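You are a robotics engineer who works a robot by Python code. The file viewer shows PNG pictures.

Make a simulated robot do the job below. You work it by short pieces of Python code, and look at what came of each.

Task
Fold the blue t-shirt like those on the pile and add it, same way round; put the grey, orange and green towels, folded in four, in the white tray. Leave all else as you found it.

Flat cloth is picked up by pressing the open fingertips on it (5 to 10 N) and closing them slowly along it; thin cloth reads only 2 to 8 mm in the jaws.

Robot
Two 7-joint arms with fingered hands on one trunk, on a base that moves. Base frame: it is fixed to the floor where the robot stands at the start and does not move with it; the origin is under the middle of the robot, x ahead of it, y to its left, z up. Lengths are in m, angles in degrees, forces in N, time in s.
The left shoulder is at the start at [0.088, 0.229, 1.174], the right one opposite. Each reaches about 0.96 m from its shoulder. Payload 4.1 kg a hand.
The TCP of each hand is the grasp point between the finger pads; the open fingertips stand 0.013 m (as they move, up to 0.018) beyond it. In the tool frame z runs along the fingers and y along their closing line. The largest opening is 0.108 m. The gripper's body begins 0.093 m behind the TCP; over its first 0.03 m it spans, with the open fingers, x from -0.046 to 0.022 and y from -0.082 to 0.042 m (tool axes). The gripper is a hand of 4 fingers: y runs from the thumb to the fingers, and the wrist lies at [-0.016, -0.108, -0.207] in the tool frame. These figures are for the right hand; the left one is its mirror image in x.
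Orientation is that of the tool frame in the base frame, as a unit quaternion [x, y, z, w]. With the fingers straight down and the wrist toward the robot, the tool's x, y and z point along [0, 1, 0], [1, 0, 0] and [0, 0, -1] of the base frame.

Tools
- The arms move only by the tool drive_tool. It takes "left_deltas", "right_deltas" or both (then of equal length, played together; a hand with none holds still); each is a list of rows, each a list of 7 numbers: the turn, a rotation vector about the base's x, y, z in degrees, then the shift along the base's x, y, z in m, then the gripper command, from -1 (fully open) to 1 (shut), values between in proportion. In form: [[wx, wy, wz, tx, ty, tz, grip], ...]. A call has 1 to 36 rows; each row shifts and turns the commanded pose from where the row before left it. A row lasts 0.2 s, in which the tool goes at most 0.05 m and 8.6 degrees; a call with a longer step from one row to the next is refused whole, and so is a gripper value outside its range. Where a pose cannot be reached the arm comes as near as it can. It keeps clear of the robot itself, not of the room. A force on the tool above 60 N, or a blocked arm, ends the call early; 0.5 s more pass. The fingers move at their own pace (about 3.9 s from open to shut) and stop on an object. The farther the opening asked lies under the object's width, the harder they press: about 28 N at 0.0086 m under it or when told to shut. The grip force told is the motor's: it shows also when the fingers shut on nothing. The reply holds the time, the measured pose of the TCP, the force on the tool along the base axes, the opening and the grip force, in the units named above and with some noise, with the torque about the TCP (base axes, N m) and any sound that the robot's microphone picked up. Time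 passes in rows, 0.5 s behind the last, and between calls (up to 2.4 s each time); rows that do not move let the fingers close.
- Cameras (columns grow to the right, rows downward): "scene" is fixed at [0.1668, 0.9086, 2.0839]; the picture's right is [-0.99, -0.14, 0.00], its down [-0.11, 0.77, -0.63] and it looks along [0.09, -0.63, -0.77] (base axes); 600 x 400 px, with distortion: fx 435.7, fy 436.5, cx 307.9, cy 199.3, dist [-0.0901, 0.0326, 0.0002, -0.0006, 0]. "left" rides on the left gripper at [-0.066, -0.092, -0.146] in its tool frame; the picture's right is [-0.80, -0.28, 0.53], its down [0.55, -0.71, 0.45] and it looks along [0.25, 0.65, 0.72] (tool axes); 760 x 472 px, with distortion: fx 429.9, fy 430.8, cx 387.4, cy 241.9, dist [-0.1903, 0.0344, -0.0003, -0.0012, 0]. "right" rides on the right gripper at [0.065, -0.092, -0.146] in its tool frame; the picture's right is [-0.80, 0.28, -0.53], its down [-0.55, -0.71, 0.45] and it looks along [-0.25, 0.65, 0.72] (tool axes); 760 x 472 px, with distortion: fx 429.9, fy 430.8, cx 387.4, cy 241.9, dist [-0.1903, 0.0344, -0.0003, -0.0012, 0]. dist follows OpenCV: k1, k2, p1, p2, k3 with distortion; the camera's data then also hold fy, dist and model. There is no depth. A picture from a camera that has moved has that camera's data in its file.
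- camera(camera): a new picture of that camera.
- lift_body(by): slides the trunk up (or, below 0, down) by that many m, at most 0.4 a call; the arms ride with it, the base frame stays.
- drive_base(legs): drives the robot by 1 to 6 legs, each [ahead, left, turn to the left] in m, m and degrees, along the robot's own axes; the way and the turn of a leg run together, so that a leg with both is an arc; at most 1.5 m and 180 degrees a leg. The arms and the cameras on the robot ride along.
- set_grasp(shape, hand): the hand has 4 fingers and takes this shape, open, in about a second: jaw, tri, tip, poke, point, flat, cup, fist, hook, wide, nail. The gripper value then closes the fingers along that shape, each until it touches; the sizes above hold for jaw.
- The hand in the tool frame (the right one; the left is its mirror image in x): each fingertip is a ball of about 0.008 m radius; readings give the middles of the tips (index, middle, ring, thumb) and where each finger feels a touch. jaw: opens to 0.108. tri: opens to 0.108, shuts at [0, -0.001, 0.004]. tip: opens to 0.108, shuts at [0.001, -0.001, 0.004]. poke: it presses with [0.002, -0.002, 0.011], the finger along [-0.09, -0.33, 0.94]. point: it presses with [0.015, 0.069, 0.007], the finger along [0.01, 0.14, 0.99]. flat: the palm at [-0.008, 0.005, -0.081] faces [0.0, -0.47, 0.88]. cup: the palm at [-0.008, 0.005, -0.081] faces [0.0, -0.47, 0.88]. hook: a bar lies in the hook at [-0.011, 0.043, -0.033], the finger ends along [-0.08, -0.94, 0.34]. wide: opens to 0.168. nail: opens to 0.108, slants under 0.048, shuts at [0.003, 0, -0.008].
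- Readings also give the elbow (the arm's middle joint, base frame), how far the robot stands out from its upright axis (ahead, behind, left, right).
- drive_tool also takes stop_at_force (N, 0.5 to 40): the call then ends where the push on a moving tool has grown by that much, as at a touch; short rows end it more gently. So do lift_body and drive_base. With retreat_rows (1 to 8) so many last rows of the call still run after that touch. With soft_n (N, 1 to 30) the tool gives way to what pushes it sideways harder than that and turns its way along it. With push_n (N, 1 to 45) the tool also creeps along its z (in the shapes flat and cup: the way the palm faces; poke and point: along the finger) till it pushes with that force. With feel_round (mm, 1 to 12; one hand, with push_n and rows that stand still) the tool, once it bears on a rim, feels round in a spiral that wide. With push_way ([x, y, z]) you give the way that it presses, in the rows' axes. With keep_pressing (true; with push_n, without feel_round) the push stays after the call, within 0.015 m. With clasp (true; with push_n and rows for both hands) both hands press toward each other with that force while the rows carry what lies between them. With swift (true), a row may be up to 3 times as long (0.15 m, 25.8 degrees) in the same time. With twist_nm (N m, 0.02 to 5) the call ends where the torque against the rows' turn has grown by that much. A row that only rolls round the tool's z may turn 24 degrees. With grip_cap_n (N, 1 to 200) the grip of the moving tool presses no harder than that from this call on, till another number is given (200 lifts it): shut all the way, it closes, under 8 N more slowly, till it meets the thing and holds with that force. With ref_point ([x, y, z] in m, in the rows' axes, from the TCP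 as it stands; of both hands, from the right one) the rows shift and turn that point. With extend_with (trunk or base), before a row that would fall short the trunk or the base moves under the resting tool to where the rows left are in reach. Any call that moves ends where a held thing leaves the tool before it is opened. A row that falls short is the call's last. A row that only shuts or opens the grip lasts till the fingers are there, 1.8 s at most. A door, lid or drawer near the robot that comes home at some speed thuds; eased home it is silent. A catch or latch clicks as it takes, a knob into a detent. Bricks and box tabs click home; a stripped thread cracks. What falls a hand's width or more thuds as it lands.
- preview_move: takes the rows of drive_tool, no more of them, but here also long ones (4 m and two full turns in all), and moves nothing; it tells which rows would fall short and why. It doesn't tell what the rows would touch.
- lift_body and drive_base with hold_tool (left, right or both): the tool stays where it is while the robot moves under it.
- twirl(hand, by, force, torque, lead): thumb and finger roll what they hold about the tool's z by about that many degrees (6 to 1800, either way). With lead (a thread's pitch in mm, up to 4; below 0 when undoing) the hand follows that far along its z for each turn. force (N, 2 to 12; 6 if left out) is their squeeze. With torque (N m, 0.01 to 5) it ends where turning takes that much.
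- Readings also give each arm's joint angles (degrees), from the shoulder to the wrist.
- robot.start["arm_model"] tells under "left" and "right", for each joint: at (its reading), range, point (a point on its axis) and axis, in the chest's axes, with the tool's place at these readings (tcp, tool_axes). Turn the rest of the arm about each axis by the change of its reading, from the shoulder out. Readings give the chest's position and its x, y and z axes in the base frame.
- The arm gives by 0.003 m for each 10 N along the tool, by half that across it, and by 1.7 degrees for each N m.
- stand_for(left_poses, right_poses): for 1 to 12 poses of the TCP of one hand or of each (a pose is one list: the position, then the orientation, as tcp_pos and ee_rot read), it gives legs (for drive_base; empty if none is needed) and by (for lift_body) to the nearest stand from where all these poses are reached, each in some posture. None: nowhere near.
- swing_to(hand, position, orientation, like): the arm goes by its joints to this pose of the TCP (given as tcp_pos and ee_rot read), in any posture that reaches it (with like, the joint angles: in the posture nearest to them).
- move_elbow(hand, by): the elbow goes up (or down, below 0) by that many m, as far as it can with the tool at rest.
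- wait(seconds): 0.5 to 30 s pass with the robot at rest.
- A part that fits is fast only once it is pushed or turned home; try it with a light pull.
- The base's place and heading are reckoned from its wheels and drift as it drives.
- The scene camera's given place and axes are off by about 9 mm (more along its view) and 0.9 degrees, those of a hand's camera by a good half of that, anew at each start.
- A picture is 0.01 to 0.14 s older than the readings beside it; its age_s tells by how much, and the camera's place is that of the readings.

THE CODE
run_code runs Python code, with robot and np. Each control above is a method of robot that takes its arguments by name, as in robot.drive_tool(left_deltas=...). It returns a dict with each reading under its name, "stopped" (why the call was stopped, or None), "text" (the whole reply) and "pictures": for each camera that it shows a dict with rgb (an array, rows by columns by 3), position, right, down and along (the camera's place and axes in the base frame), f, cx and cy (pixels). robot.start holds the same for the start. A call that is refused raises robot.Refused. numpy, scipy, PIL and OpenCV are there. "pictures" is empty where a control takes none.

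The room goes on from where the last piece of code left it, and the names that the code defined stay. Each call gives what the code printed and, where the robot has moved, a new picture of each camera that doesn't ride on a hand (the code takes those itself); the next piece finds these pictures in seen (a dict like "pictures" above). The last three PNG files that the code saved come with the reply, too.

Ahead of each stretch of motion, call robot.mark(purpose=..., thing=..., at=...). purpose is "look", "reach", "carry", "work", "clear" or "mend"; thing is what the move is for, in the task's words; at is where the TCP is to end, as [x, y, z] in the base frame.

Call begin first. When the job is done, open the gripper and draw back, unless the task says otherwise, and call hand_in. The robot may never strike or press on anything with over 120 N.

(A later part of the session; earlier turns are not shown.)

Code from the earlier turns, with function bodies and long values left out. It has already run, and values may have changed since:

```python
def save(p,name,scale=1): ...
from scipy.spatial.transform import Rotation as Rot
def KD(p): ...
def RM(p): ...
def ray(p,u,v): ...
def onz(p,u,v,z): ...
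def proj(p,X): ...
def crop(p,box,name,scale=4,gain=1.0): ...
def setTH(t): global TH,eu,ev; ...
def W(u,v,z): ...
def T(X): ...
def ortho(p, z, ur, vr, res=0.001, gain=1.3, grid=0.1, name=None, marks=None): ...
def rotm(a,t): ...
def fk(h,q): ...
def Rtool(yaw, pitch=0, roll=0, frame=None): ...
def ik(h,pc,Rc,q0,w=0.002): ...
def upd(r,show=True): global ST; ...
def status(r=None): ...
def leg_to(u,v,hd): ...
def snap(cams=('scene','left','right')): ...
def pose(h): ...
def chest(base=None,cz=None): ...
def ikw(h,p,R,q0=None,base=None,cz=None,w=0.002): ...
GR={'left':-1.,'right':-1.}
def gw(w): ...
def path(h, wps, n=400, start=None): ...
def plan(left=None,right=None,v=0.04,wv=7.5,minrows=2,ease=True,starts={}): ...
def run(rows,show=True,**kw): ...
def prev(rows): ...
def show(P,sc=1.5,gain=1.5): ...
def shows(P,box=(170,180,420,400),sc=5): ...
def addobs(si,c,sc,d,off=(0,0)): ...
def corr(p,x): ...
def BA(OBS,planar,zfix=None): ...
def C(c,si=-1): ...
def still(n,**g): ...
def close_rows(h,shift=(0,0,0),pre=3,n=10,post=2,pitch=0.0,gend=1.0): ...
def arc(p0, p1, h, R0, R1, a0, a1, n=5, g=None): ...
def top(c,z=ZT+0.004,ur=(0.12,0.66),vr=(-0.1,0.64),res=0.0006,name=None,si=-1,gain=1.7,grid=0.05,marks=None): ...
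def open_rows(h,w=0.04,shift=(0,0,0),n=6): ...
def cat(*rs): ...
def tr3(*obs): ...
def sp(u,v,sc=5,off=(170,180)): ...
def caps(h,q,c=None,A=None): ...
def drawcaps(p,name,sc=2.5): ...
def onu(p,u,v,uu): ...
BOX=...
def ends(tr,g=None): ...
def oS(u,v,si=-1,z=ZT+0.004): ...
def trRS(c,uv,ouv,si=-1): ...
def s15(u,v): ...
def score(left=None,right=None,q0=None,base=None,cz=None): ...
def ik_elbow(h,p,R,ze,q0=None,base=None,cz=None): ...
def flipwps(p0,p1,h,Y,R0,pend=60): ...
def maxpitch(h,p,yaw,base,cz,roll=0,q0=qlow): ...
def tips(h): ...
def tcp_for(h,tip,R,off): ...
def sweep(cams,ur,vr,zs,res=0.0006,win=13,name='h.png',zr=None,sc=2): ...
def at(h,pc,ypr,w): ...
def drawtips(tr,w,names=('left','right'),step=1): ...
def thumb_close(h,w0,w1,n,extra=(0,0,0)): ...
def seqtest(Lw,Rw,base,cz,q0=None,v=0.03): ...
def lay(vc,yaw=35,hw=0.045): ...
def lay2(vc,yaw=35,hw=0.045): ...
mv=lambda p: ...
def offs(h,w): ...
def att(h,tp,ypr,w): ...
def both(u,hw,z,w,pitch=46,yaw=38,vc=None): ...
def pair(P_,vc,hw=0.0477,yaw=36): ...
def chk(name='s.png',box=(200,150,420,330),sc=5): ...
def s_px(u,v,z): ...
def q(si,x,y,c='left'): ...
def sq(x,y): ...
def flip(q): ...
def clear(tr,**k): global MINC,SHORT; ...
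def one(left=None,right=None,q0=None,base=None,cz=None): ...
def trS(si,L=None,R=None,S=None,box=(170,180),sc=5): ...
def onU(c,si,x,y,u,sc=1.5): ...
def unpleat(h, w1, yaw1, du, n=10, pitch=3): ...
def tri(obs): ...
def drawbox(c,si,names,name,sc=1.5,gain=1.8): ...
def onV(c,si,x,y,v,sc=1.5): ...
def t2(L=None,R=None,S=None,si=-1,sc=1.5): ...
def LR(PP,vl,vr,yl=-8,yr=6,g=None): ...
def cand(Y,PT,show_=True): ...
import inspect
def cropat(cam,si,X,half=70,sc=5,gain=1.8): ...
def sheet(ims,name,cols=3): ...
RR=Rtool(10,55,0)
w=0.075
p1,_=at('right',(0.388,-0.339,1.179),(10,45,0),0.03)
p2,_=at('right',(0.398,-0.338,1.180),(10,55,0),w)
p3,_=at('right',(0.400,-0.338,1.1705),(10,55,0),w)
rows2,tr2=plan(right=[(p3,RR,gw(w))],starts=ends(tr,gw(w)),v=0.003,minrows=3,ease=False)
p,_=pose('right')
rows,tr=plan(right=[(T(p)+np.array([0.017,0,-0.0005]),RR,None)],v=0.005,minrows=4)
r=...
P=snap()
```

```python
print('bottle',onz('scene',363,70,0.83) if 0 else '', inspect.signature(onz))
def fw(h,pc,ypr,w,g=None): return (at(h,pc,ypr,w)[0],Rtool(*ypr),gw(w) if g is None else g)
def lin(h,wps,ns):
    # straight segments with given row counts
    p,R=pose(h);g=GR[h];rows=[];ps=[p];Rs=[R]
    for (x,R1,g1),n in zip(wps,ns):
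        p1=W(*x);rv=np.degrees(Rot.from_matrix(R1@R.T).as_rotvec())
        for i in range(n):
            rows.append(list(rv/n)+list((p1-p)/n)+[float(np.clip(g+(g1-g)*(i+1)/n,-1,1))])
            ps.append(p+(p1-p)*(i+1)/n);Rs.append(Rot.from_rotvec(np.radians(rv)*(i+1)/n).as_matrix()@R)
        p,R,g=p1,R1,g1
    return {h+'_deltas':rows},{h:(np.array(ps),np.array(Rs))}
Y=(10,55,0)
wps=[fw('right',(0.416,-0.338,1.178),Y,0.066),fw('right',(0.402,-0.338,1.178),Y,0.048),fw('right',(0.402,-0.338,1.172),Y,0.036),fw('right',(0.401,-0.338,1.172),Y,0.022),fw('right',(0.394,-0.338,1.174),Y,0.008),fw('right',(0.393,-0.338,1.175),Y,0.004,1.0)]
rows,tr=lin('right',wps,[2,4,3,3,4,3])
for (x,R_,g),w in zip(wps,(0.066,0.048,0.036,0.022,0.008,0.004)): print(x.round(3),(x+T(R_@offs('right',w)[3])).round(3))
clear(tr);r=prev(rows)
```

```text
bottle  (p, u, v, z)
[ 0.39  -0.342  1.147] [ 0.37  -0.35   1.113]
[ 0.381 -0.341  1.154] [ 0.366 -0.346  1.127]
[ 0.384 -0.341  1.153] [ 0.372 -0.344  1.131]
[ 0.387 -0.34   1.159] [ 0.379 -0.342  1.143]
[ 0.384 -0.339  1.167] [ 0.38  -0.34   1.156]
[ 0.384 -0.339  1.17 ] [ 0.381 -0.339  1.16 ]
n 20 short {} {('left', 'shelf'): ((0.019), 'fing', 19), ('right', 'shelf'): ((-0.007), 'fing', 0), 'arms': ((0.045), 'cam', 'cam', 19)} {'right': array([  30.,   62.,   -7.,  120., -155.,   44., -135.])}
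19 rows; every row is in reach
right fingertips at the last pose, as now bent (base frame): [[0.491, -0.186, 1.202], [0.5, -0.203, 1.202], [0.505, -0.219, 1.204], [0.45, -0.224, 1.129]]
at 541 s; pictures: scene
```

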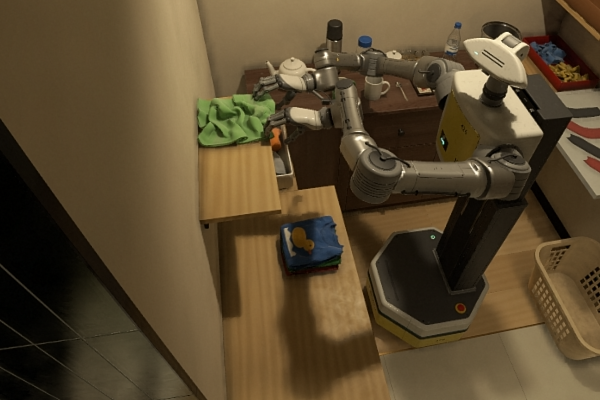

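```python
S=C('scene',141)
for nm,px in (('bottle',(363,70)),('thermos',(336,58)),('mug',(374,97)),('teapot',(292,80))):
    print(nm,onz(S,px[0],px[1],0.83))
robot.mark(purpose='reach',thing='green towel',at=list(W(*wps[-1][0])))
r=run(cat(rows,still(2,right=1.0)),grip_cap_n=14);print(tips('right'))
P=snap();show(P)
```

```text
bottle [ 0.1545 -0.9038  0.83  ]
thermos [ 0.2954 -0.9876  0.83  ]
mug [ 0.0927 -0.7011  0.83  ]
teapot [ 0.4855 -0.7766  0.83  ]
t=546.1 stopped=None
 L uvz=[ 0.3651 -0.1671  1.1524] w=0.0605 gf=0.0 F=[-1.1 -1.6  7.5] q=[ 101   28  -77  104 -155   91  -85] elb=[0.16 0.19 1.33]
 R uvz=[ 0.3842 -0.3396  1.1673] w=0.0085 gf=13.8 F=[-0.2 -0.2 -3.1] q=[  30   63   -7  120 -154   44 -134] elb=[-0.06 -0.62  1.09]
 base uv=[-0.301 -0.054] hd=17.5 chest z=1.210
[array([ 0.3908, -0.3295,  1.172 ]), array([ 0.3948, -0.3482,  1.1738]), array([ 0.3936, -0.3649,  1.1721]), array([ 0.3798, -0.3392,  1.1583])]
snap 143
at 546 s; pictures: scene, l.png, r.png
```

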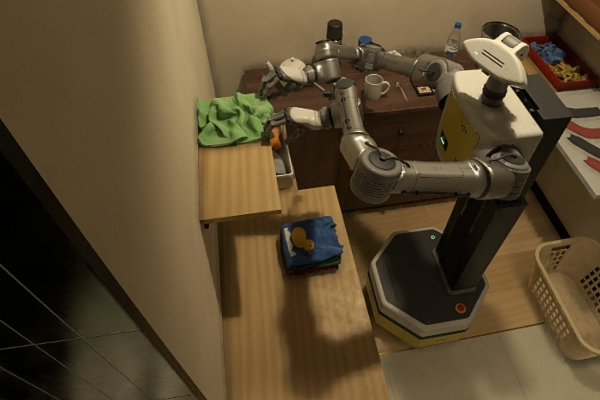

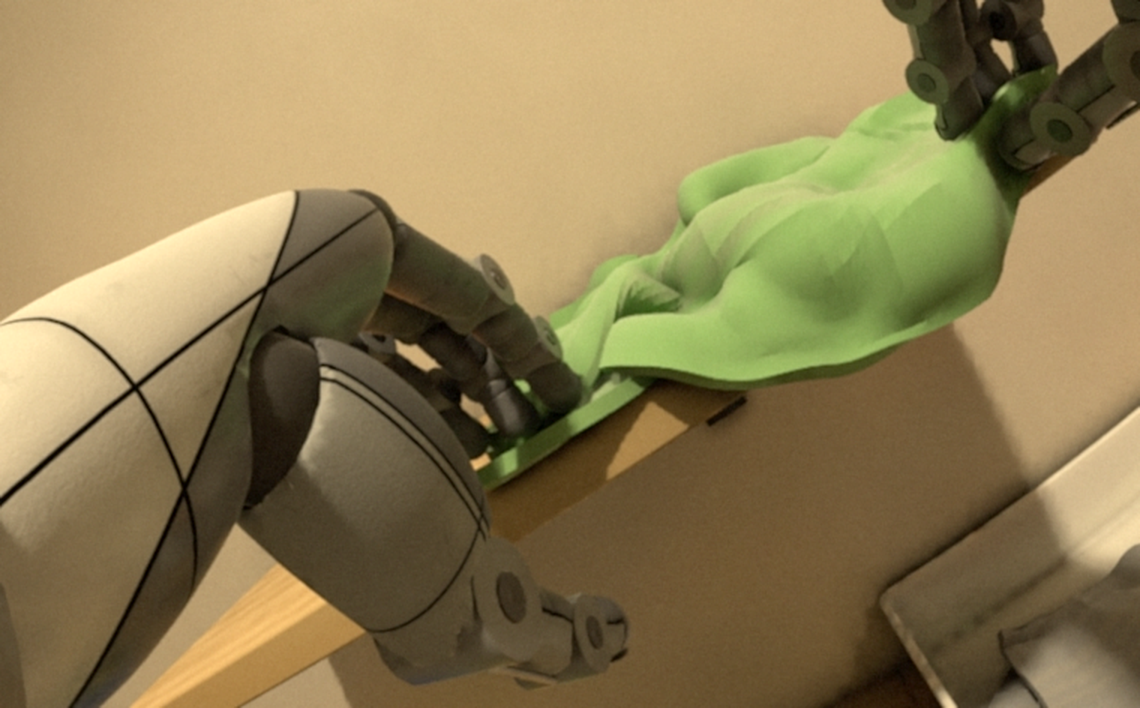

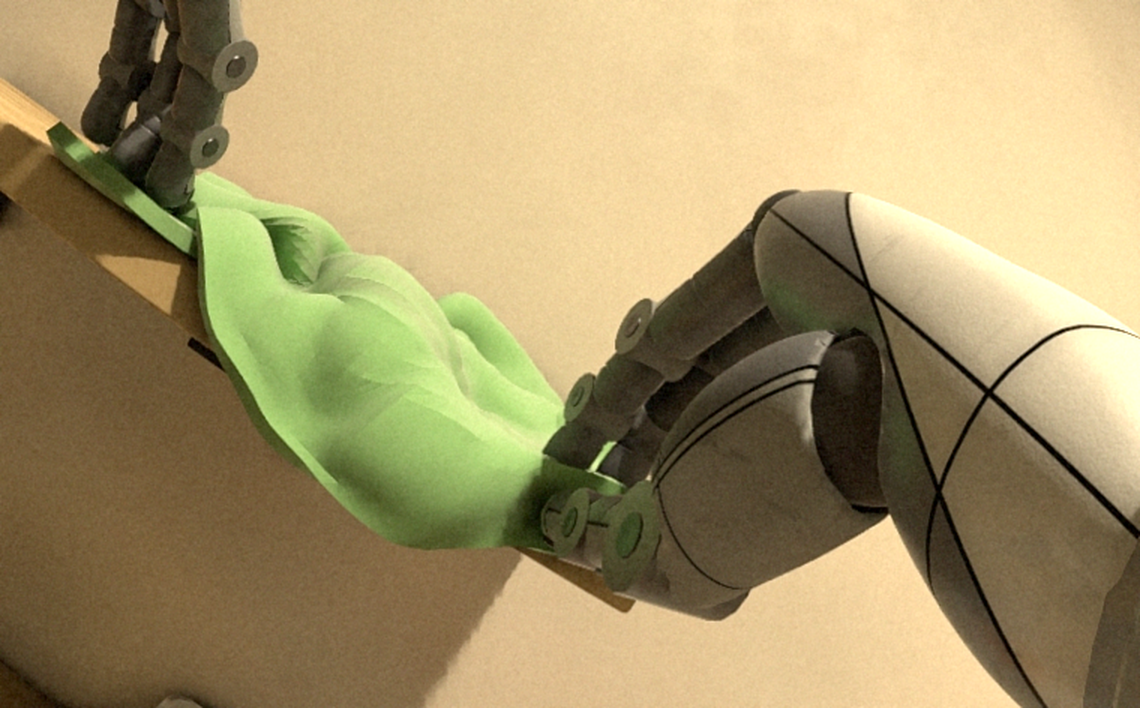

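```python
crop(P['left'],(590,10,760,210),'a.png',5,2.2)
crop(P['right'],(300,260,470,430),'b.png',6,2.2)
shows(P,(245,70,305,130),14)
```

```text
at 546 s; pictures: a.png, b.png, s.png
```

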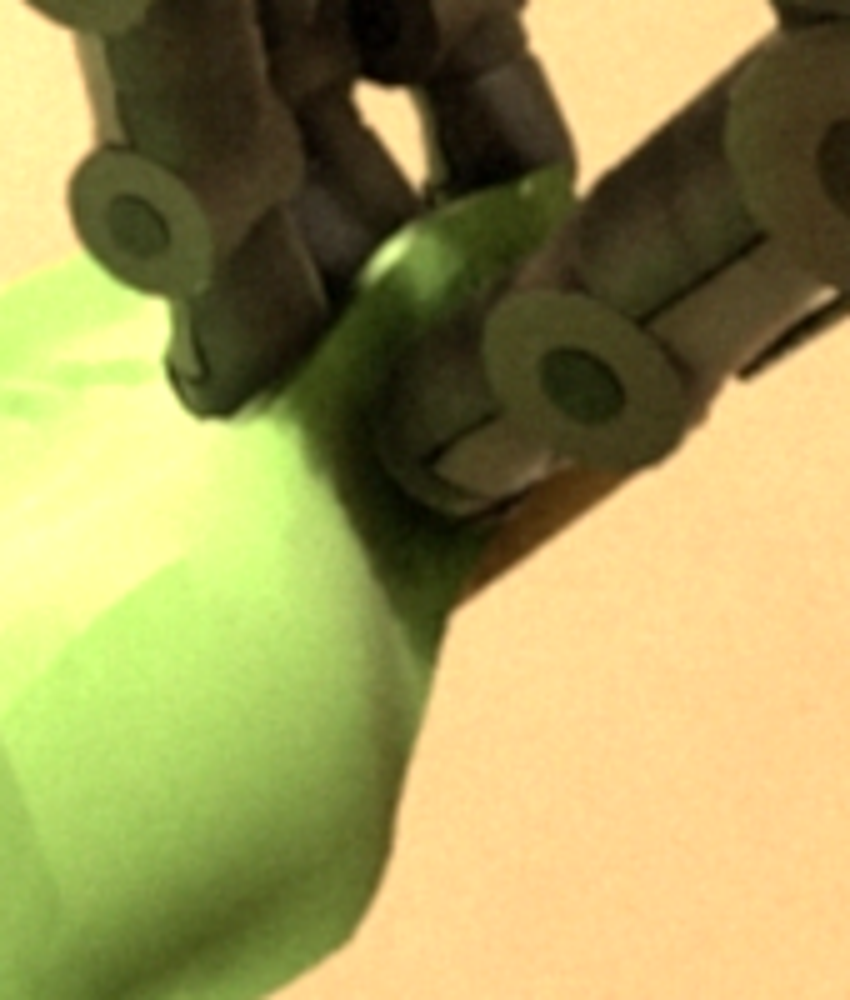

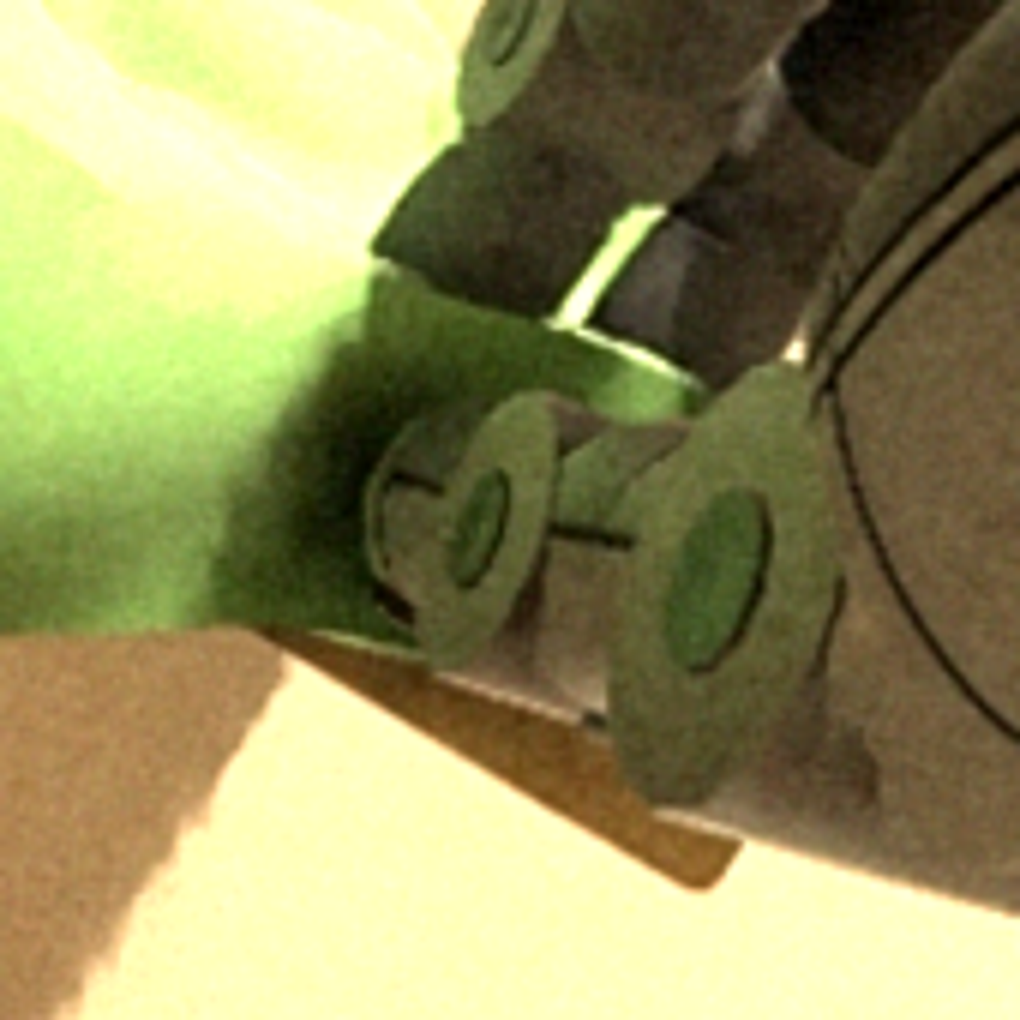

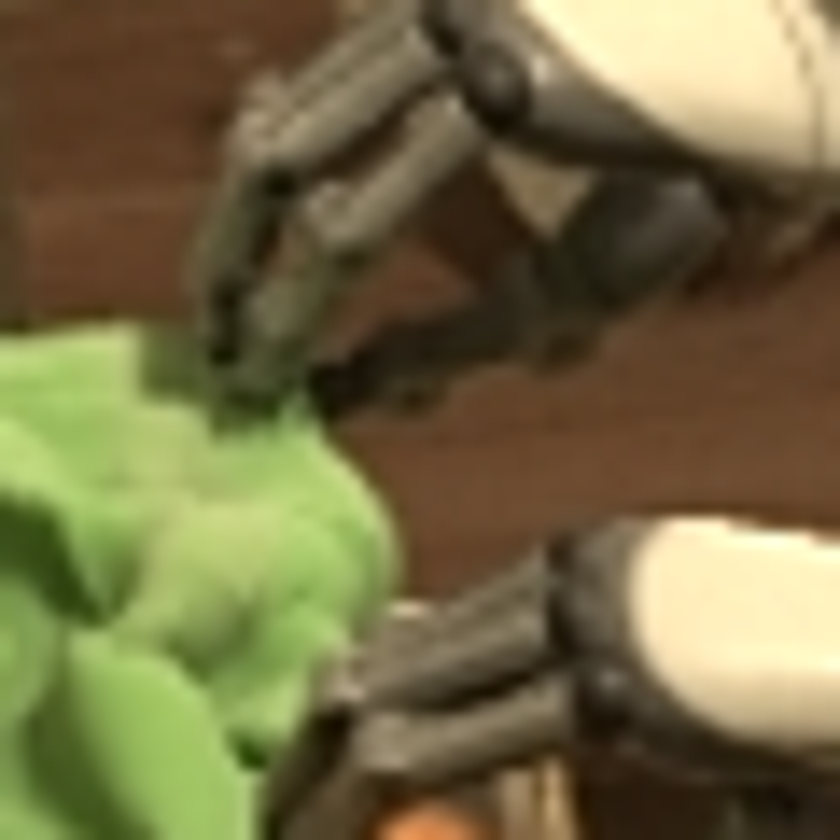

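```python
p,R=pose('right');p=T(p)
RR=Rtool(10,48,0)
robot.mark(purpose='work',thing='green towel',at=list(W(*(p+[0.002,-0.05,0.012]))))
rows,tr=plan(right=[(p+[-0.002,-0.012,0.008],Rtool(10,53,0),1.0),(p+[0.002,-0.05,0.012],RR,1.0)],v=0.008)
clear(tr);r=prev(rows)
if 'every row' in r['text']:
    r=run(rows);print(tips('right'))
P=snap();show(P)
s=top('scene',1.168,(0.32,0.64),(-0.46,-0.08),0.0004,'s.png',-1,1.4,0.05)
```

```text
n 10 short {} {('left', 'shelf'): ((0.019), 'fing', 9), ('right', 'shelf'): ((0.024), 'fing', 0), 'arms': ((0.045), 'cam', 'cam', 1)} {'right': array([  32.,   74.,  -10.,  113., -139.,   39., -139.])}
9 rows; every row is in reach
right fingertips at the last pose, as now bent (base frame): [[0.491, -0.243, 1.184], [0.5, -0.258, 1.185], [0.504, -0.276, 1.184], [0.481, -0.256, 1.171]]
t=548.4 stopped=None
 L uvz=[ 0.3653 -0.1674  1.1521] w=0.0607 gf=0.0 F=[-0.9 -2.2  7.4] q=[ 101   28  -77  104 -155   91  -85] elb=[0.16 0.19 1.33]
 R uvz=[ 0.3868 -0.3897  1.1797] w=0.0072 gf=13.9 F=[-0.1  4.2  1.4] q=[  31   74   -9  113 -139   39 -139] elb=[-0.08 -0.65  1.15]
 base uv=[-0.301 -0.054] hd=17.5 chest z=1.211
[array([ 0.3937, -0.3795,  1.1835]), array([ 0.398 , -0.3981,  1.1853]), array([ 0.3952, -0.4162,  1.1835]), array([ 0.3815, -0.3896,  1.1722])]
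snap 144
at 548 s; pictures: scene, l.png, r.png, s.png
```

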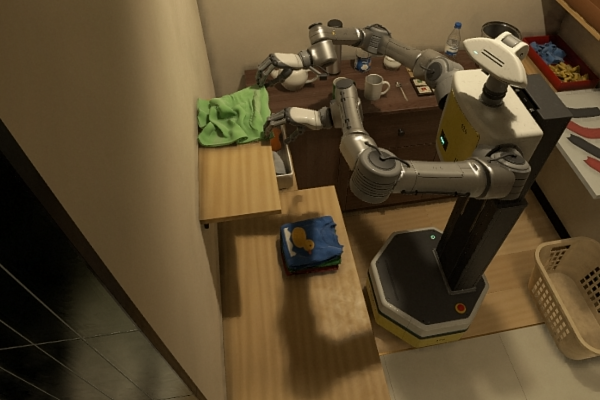

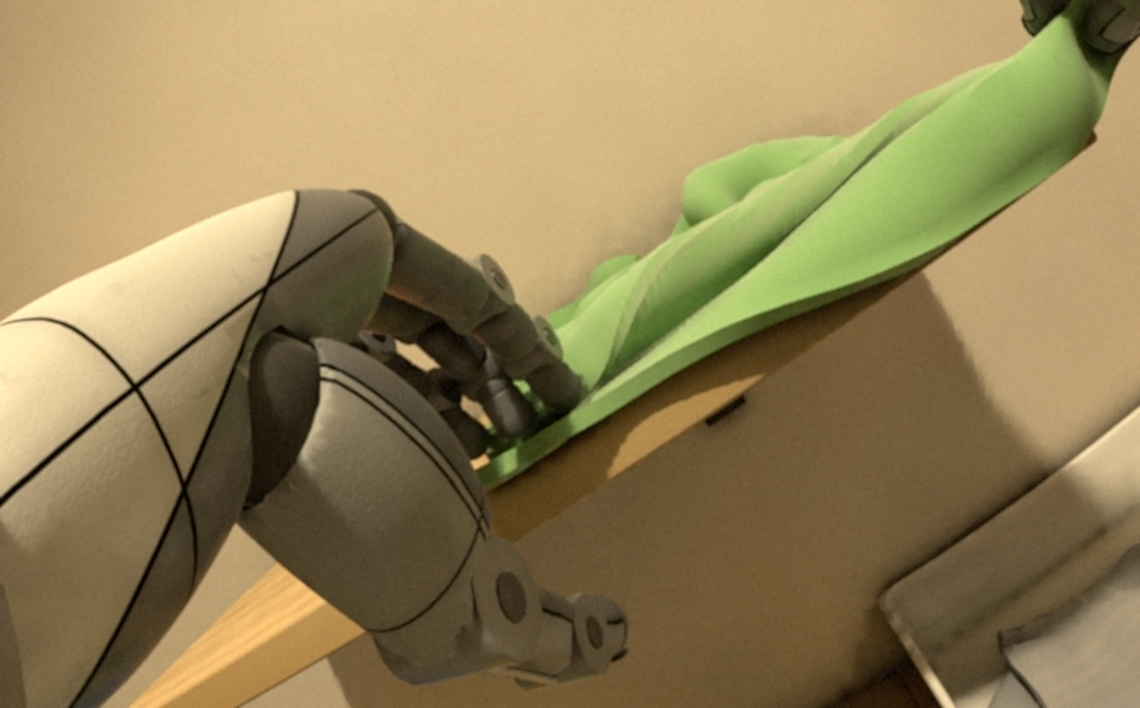

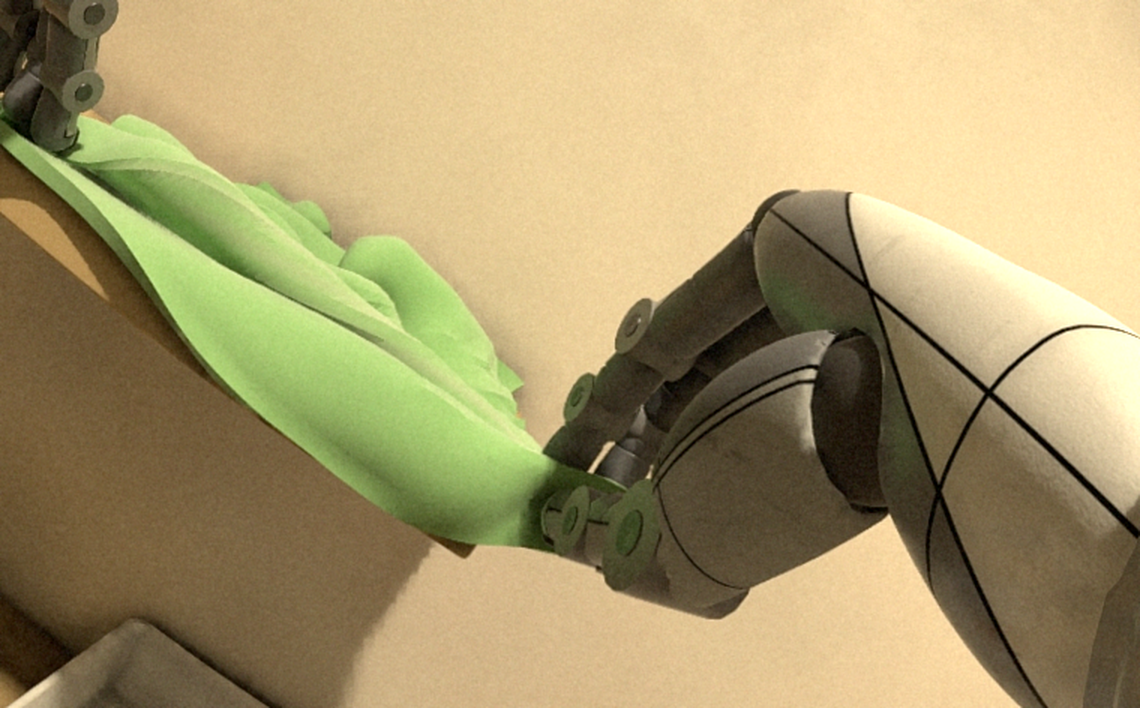

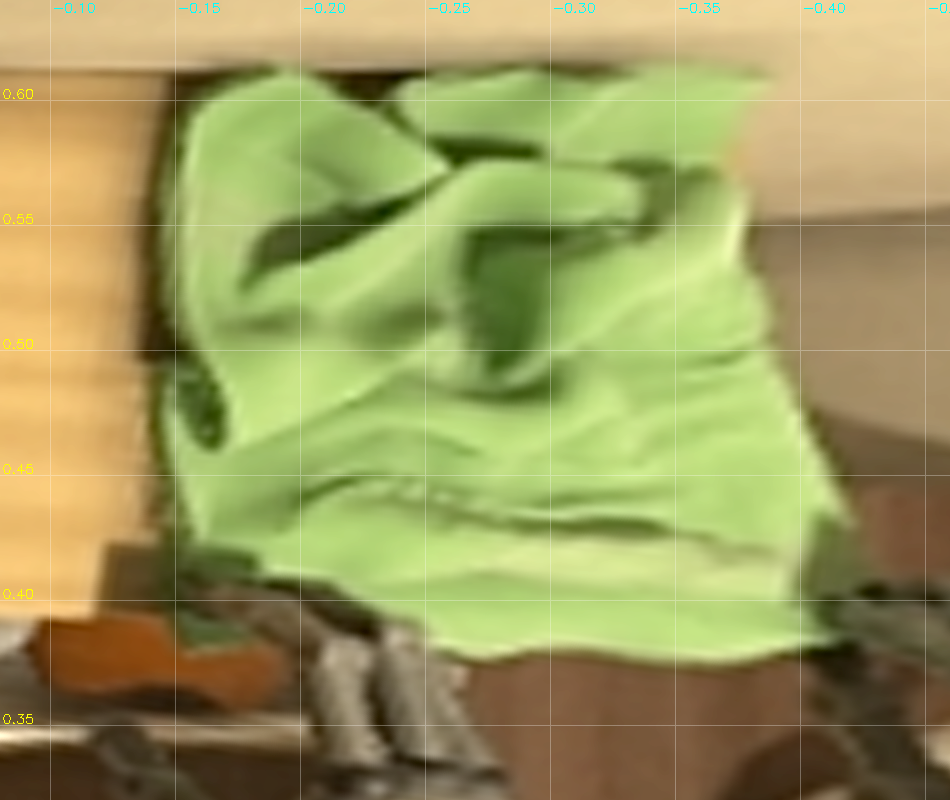

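```python
Y=(-5,40,0)
wps=[fw('left',(0.397,-0.169,1.179),Y,0.068),fw('left',(0.437,-0.169,1.178),Y,0.085),fw('left',(0.437,-0.169,1.20),Y,0.085),fw('left',(0.41,-0.169,1.215),(-5,34,0),0.085)]
rows,tr=lin('left',wps,[2,8,2,3])
p,R=pose('right')
r2,tr2=lin('right',[(T(p)+[0,0.005,-0.002],R,1.0)],[2])
rows['right_deltas']=r2['right_deltas']+[[0]*6+[1.0]]*(len(rows['left_deltas'])-2)
robot.mark(purpose='work',thing='green towel',at=list(W(*wps[-1][0])))
clear(tr);r=prev(rows)
if 'every row' in r['text']:
    r=run(rows);print(tips('left'))
P=snap();show(P)
s=top('scene',1.168,(0.32,0.64),(-0.46,-0.08),0.0004,'s.png',-1,1.4,0.05)
```

```text
n 16 short {} {('left', 'shelf'): ((0.004), 'fing', 10), ('left', 'brk2'): ((0.047), 'fing', 10), ('left', 'towels'): ((0.054), 'palm', 10), ('right', 'shelf'): ((0.04), 'fing', 0)} {'left': array([ 104.,   31.,  -72.,   99., -144.,   86.,  -92.])}
15 rows; every row is in reach
left fingertips at the last pose, as now bent (base frame): [[0.433, -0.049, 1.203], [0.43, -0.031, 1.204], [0.424, -0.015, 1.207], [0.369, -0.051, 1.163]]
right fingertips at the last pose, as now bent (base frame): [[0.489, -0.238, 1.182], [0.499, -0.254, 1.183], [0.5, -0.272, 1.181], [0.48, -0.251, 1.17]]
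t=552.6 stopped=None
 L uvz=[ 0.3656 -0.1667  1.1867] w=0.0868 gf=0.1 F=[-1.8 -1.  -2.1] q=[ 104   31  -73  100 -143   86  -92] elb=[0.16 0.2  1.35]
 R uvz=[ 0.3868 -0.3851  1.1781] w=0.0072 gf=13.6 F=[ 0.4 -0.3  1.4] q=[  31   73   -9  114 -140   40 -139] elb=[-0.08 -0.65  1.14]
 base uv=[-0.301 -0.054] hd=17.5 chest z=1.211
[array([ 0.4087, -0.179 ,  1.2111]), array([ 0.4098, -0.1608,  1.2104]), array([ 0.4109, -0.1427,  1.2143]), array([ 0.3251, -0.1566,  1.1568])]
snap 145
at 553 s; pictures: scene, l.png, r.png, s.png
```

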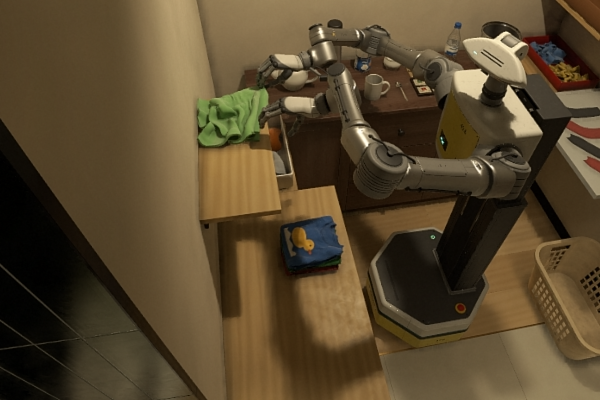

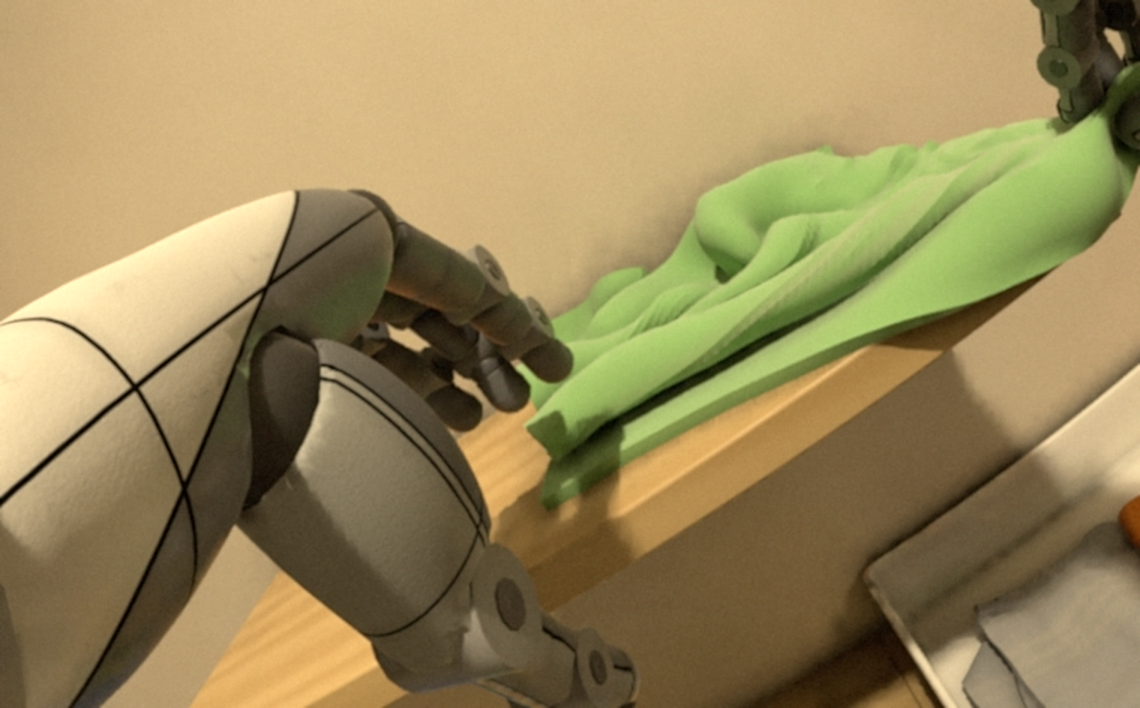

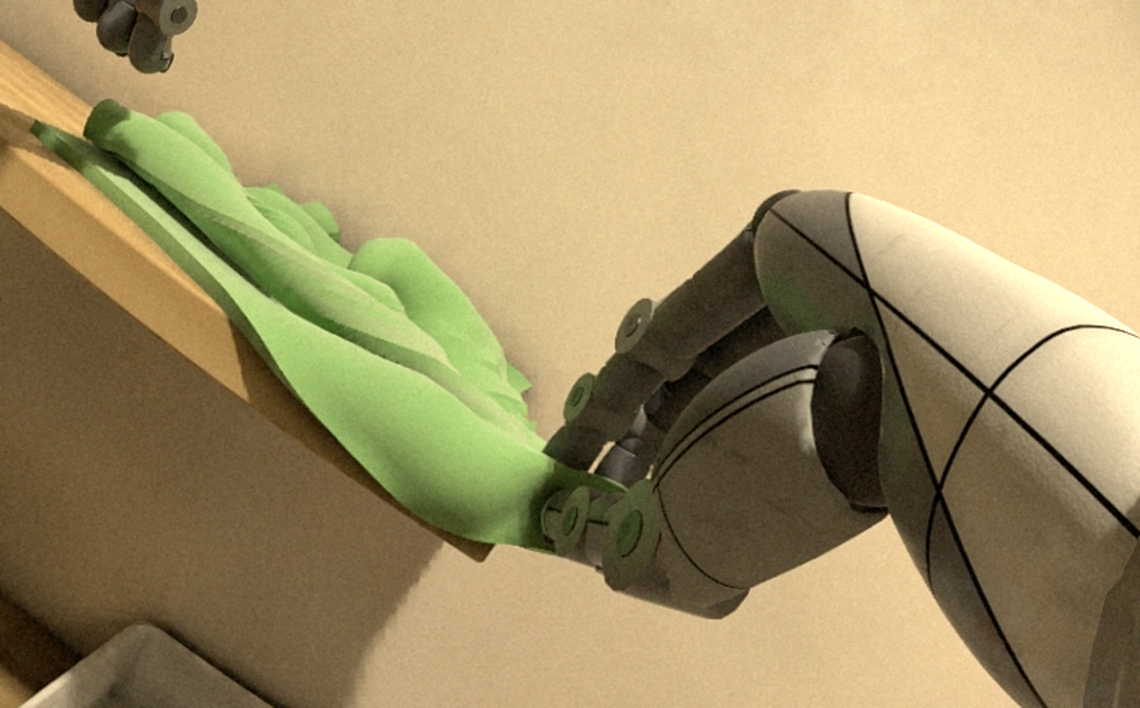

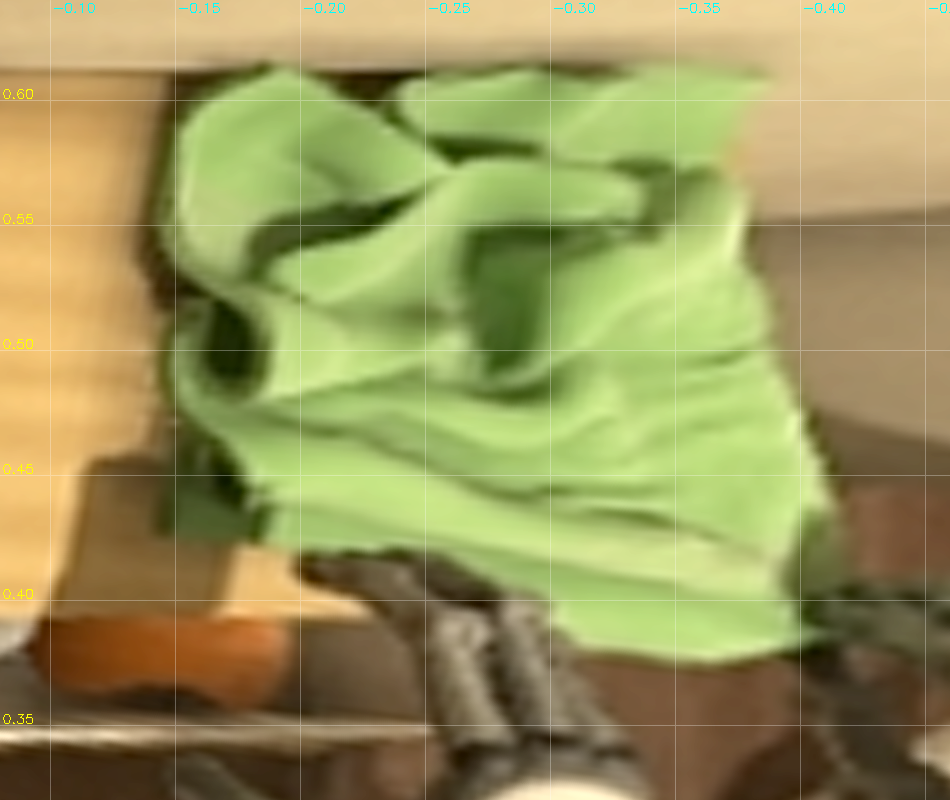

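```python
crop(P['left'],(330,220,500,350),'a.png',6,1.8)
crop(P['right'],(0,40,170,190),'b.png',6,1.8)
print(t2(L=(549,508),R=(30,131)),t2(L=(543,488),R=(36,120)))
L=C('left');Rr=C('right')
for px in [(549,508),(620,465),(700,425),(780,386),(860,348)]:
    print(px,onz(L,(px[0]+.5)/1.5-.5,(px[1]+.5)/1.5-.5,1.158))
for px in [(30,131),(80,170),(140,222),(220,300)]:
    print(px,onz(Rr,(px[0]+.5)/1.5-.5,(px[1]+.5)/1.5-.5,1.158))
s=top('left',1.166,(0.38,0.52),(-0.27,-0.11),0.0002,'s.png',-1,1.8,0.02)
```

```text
(array([ 0.428, -0.135,  1.158]), [0.0008, 0.0008]) (array([ 0.426, -0.139,  1.165]), [0.0029, 0.0029])
(549, 508) [0.4505 0.0011 1.158 ]
(620, 465) [ 0.4579 -0.0326  1.158 ]
(700, 425) [ 0.4588 -0.0686  1.158 ]
(780, 386) [ 0.4583 -0.1011  1.158 ]
(860, 348) [ 0.4566 -0.1308  1.158 ]
(30, 131) [ 0.4462 -0.0039  1.158 ]
(80, 170) [ 0.4566 -0.0324  1.158 ]
(140, 222) [ 0.4623 -0.0723  1.158 ]
(220, 300) [ 0.4593 -0.1272  1.158 ]
at 553 s; pictures: a.png, b.png, s.png
```

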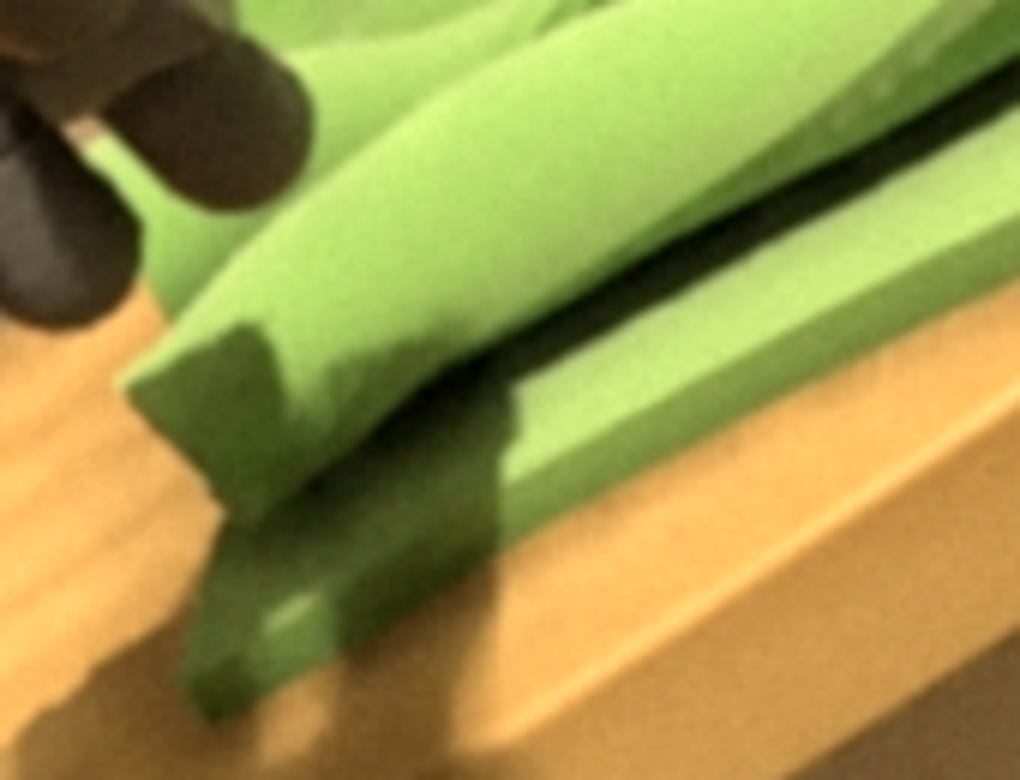

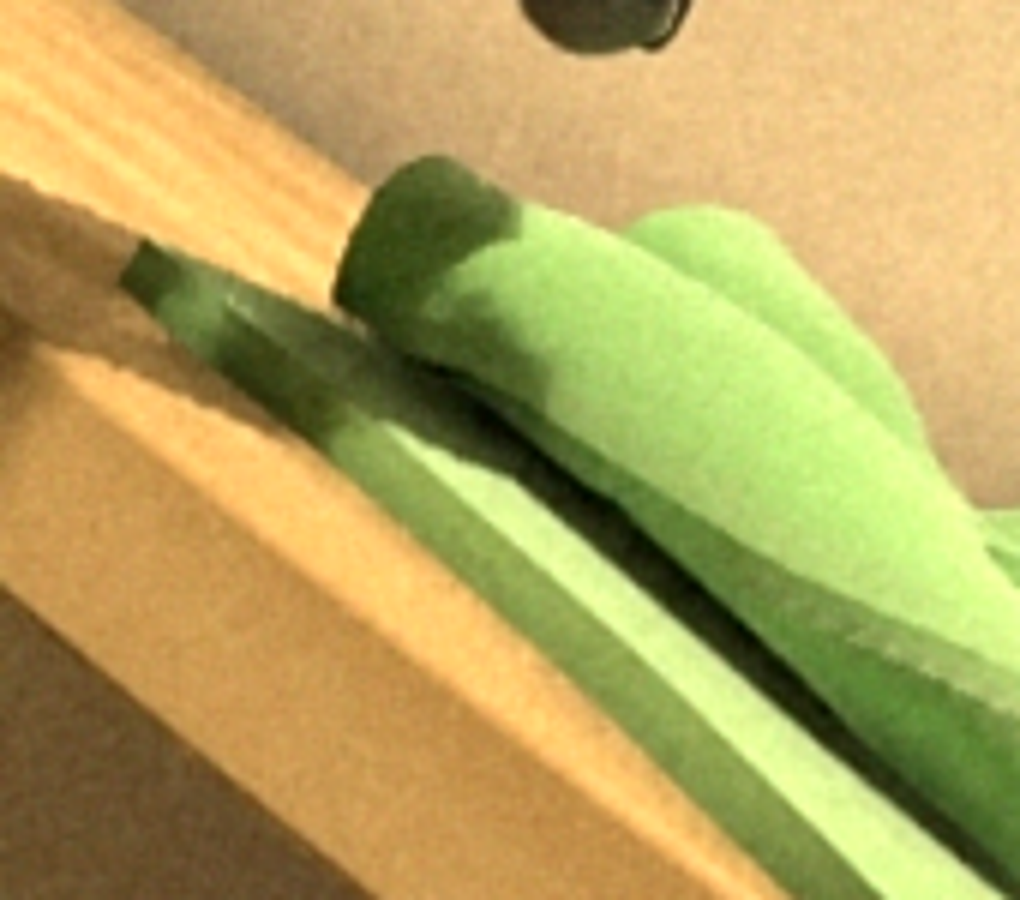

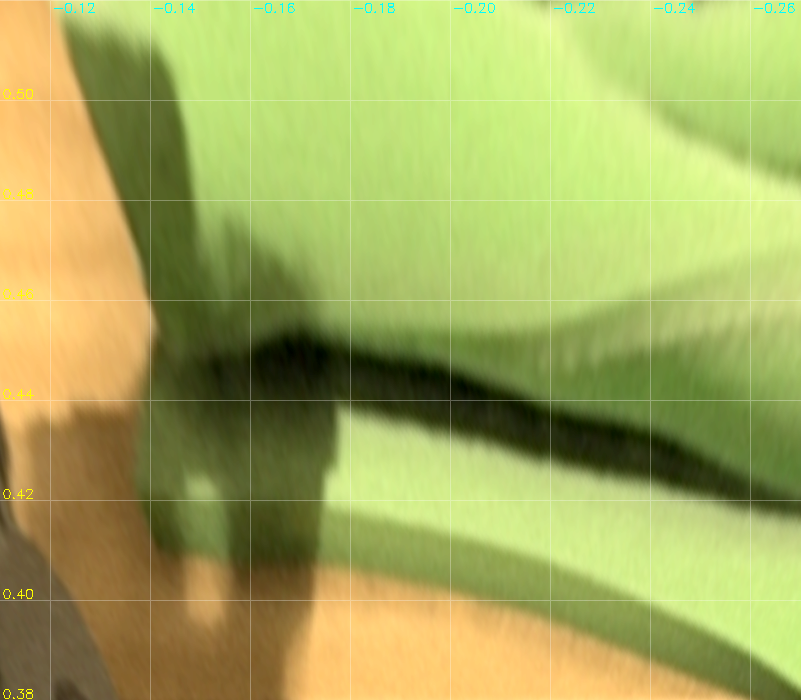

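```python
Y=(-3,40,0);w=0.085
pa=fw('left',(0.428,-0.163,1.195),(-4,38,0),w);pb=fw('left',(0.4345,-0.163,1.181),Y,w);pc=fw('left',(0.435,-0.163,1.1715),Y,w)
robot.mark(purpose='reach',thing='green towel',at=list(W(*pc[0])))
rows,tr=lin('left',[pa,pb,pc],[2,2,3])
clear(tr);r=prev(rows)
if 'every row' in r['text']:
    r=run(rows);print(tips('left'))
P=snap();show(P)
```

```text
n 8 short {} {('left', 'shelf'): ((-0.002), 'fing', 7), ('left', 'brk2'): ((0.047), 'fing', 7), ('left', 'towels'): ((0.056), 'palm', 7), ('right', 'shelf'): ((0.037), 'fing', 0)} {'left': array([ 100.,   28.,  -78.,   99., -155.,   87.,  -85.])}
7 rows; every row is in reach
left fingertips at the last pose, as now bent (base frame): [[0.467, -0.032, 1.171], [0.462, -0.014, 1.171], [0.456, 0.003, 1.175], [0.387, -0.038, 1.107]]
t=554.5 stopped=None
 L uvz=[ 0.3937 -0.1608  1.1436] w=0.0880 gf=0.1 F=[-2.1 -0.8  1.6] q=[ 100   28  -77  100 -155   87  -85] elb=[0.17 0.19 1.32]
 R uvz=[ 0.3859 -0.3848  1.178 ] w=0.0072 gf=14.2 F=[0.4 0.3 0.5] q=[  31   73   -9  114 -140   40 -139] elb=[-0.08 -0.65  1.14]
 base uv=[-0.301 -0.054] hd=17.5 chest z=1.209
[array([ 0.4349, -0.171 ,  1.1738]), array([ 0.4362, -0.1527,  1.1746]), array([ 0.4345, -0.1348,  1.176 ]), array([ 0.3568, -0.1525,  1.1089])]
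snap 146
at 555 s; pictures: scene, l.png, r.png
```

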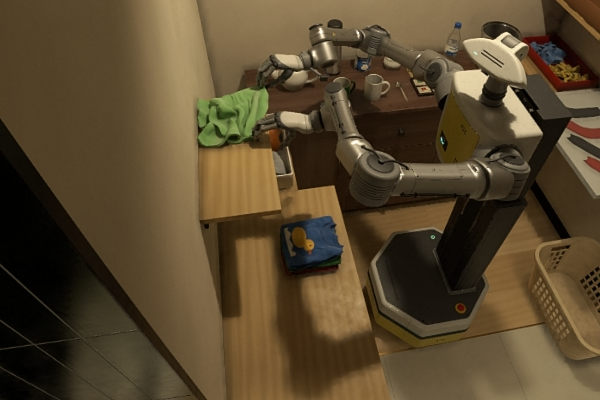

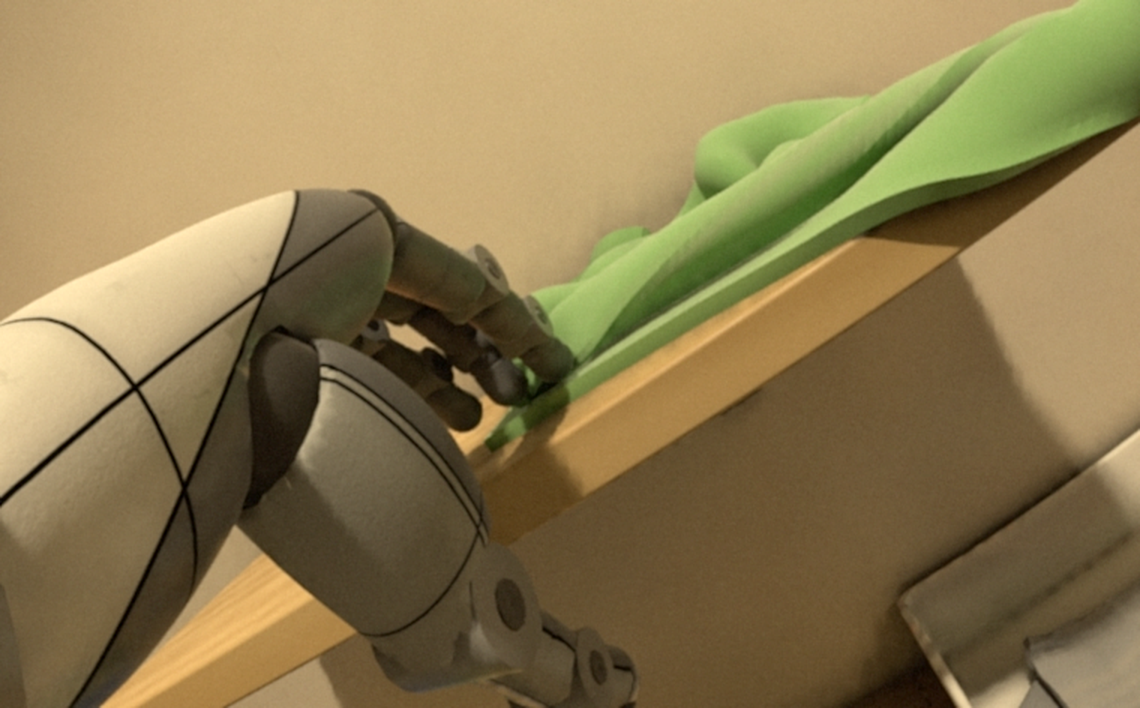

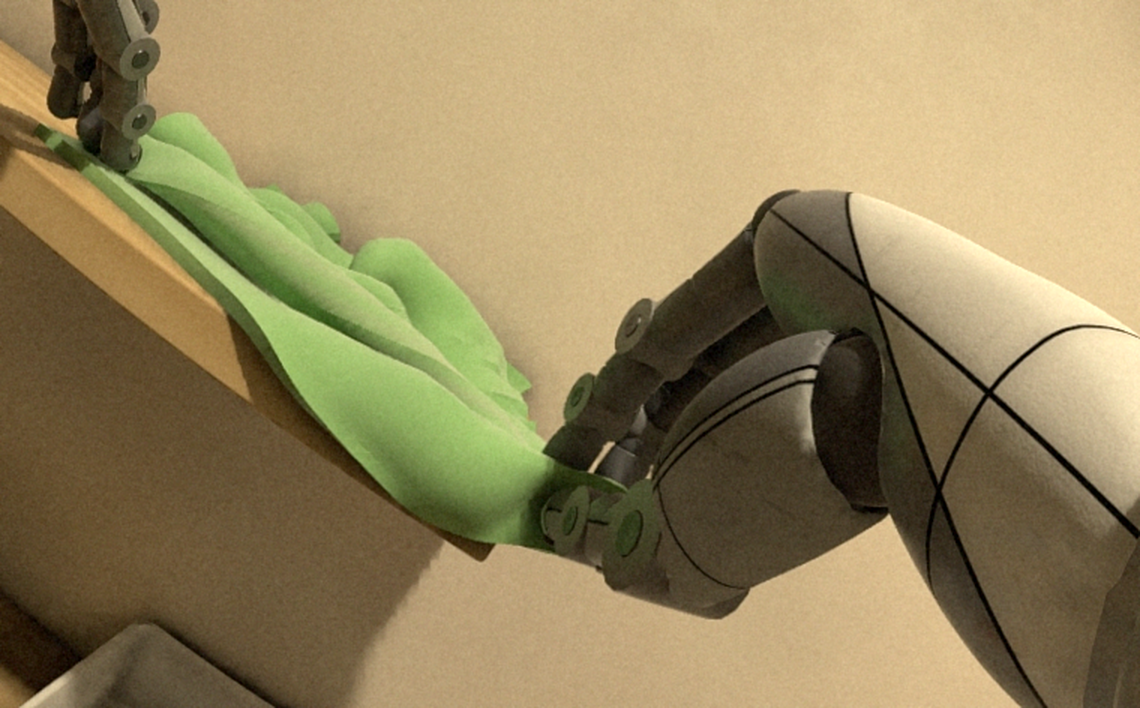

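```python
crop(P['left'],(290,190,460,320),'a.png',6,2.2)
crop(P['right'],(0,40,170,190),'b.png',6,2.2)
print(t2(L=(527,427),R=(105,100),si=145),t2(L=(553,460),R=(84,135),si=145))
print(t2(L=(490,450),R=(33,134),si=146))
s=top('scene',1.168,(0.36,0.56),(-0.28,-0.08),0.00025,'s.png',-1,1.4,0.02)
```

```text
(array([ 0.447, -0.144,  1.184]), [0.0015, 0.0015]) (array([ 0.448, -0.143,  1.167]), [0.0008, 0.0008])
(array([ 0.429, -0.135,  1.158]), [0.002, 0.002])
at 555 s; pictures: a.png, b.png, s.png
```

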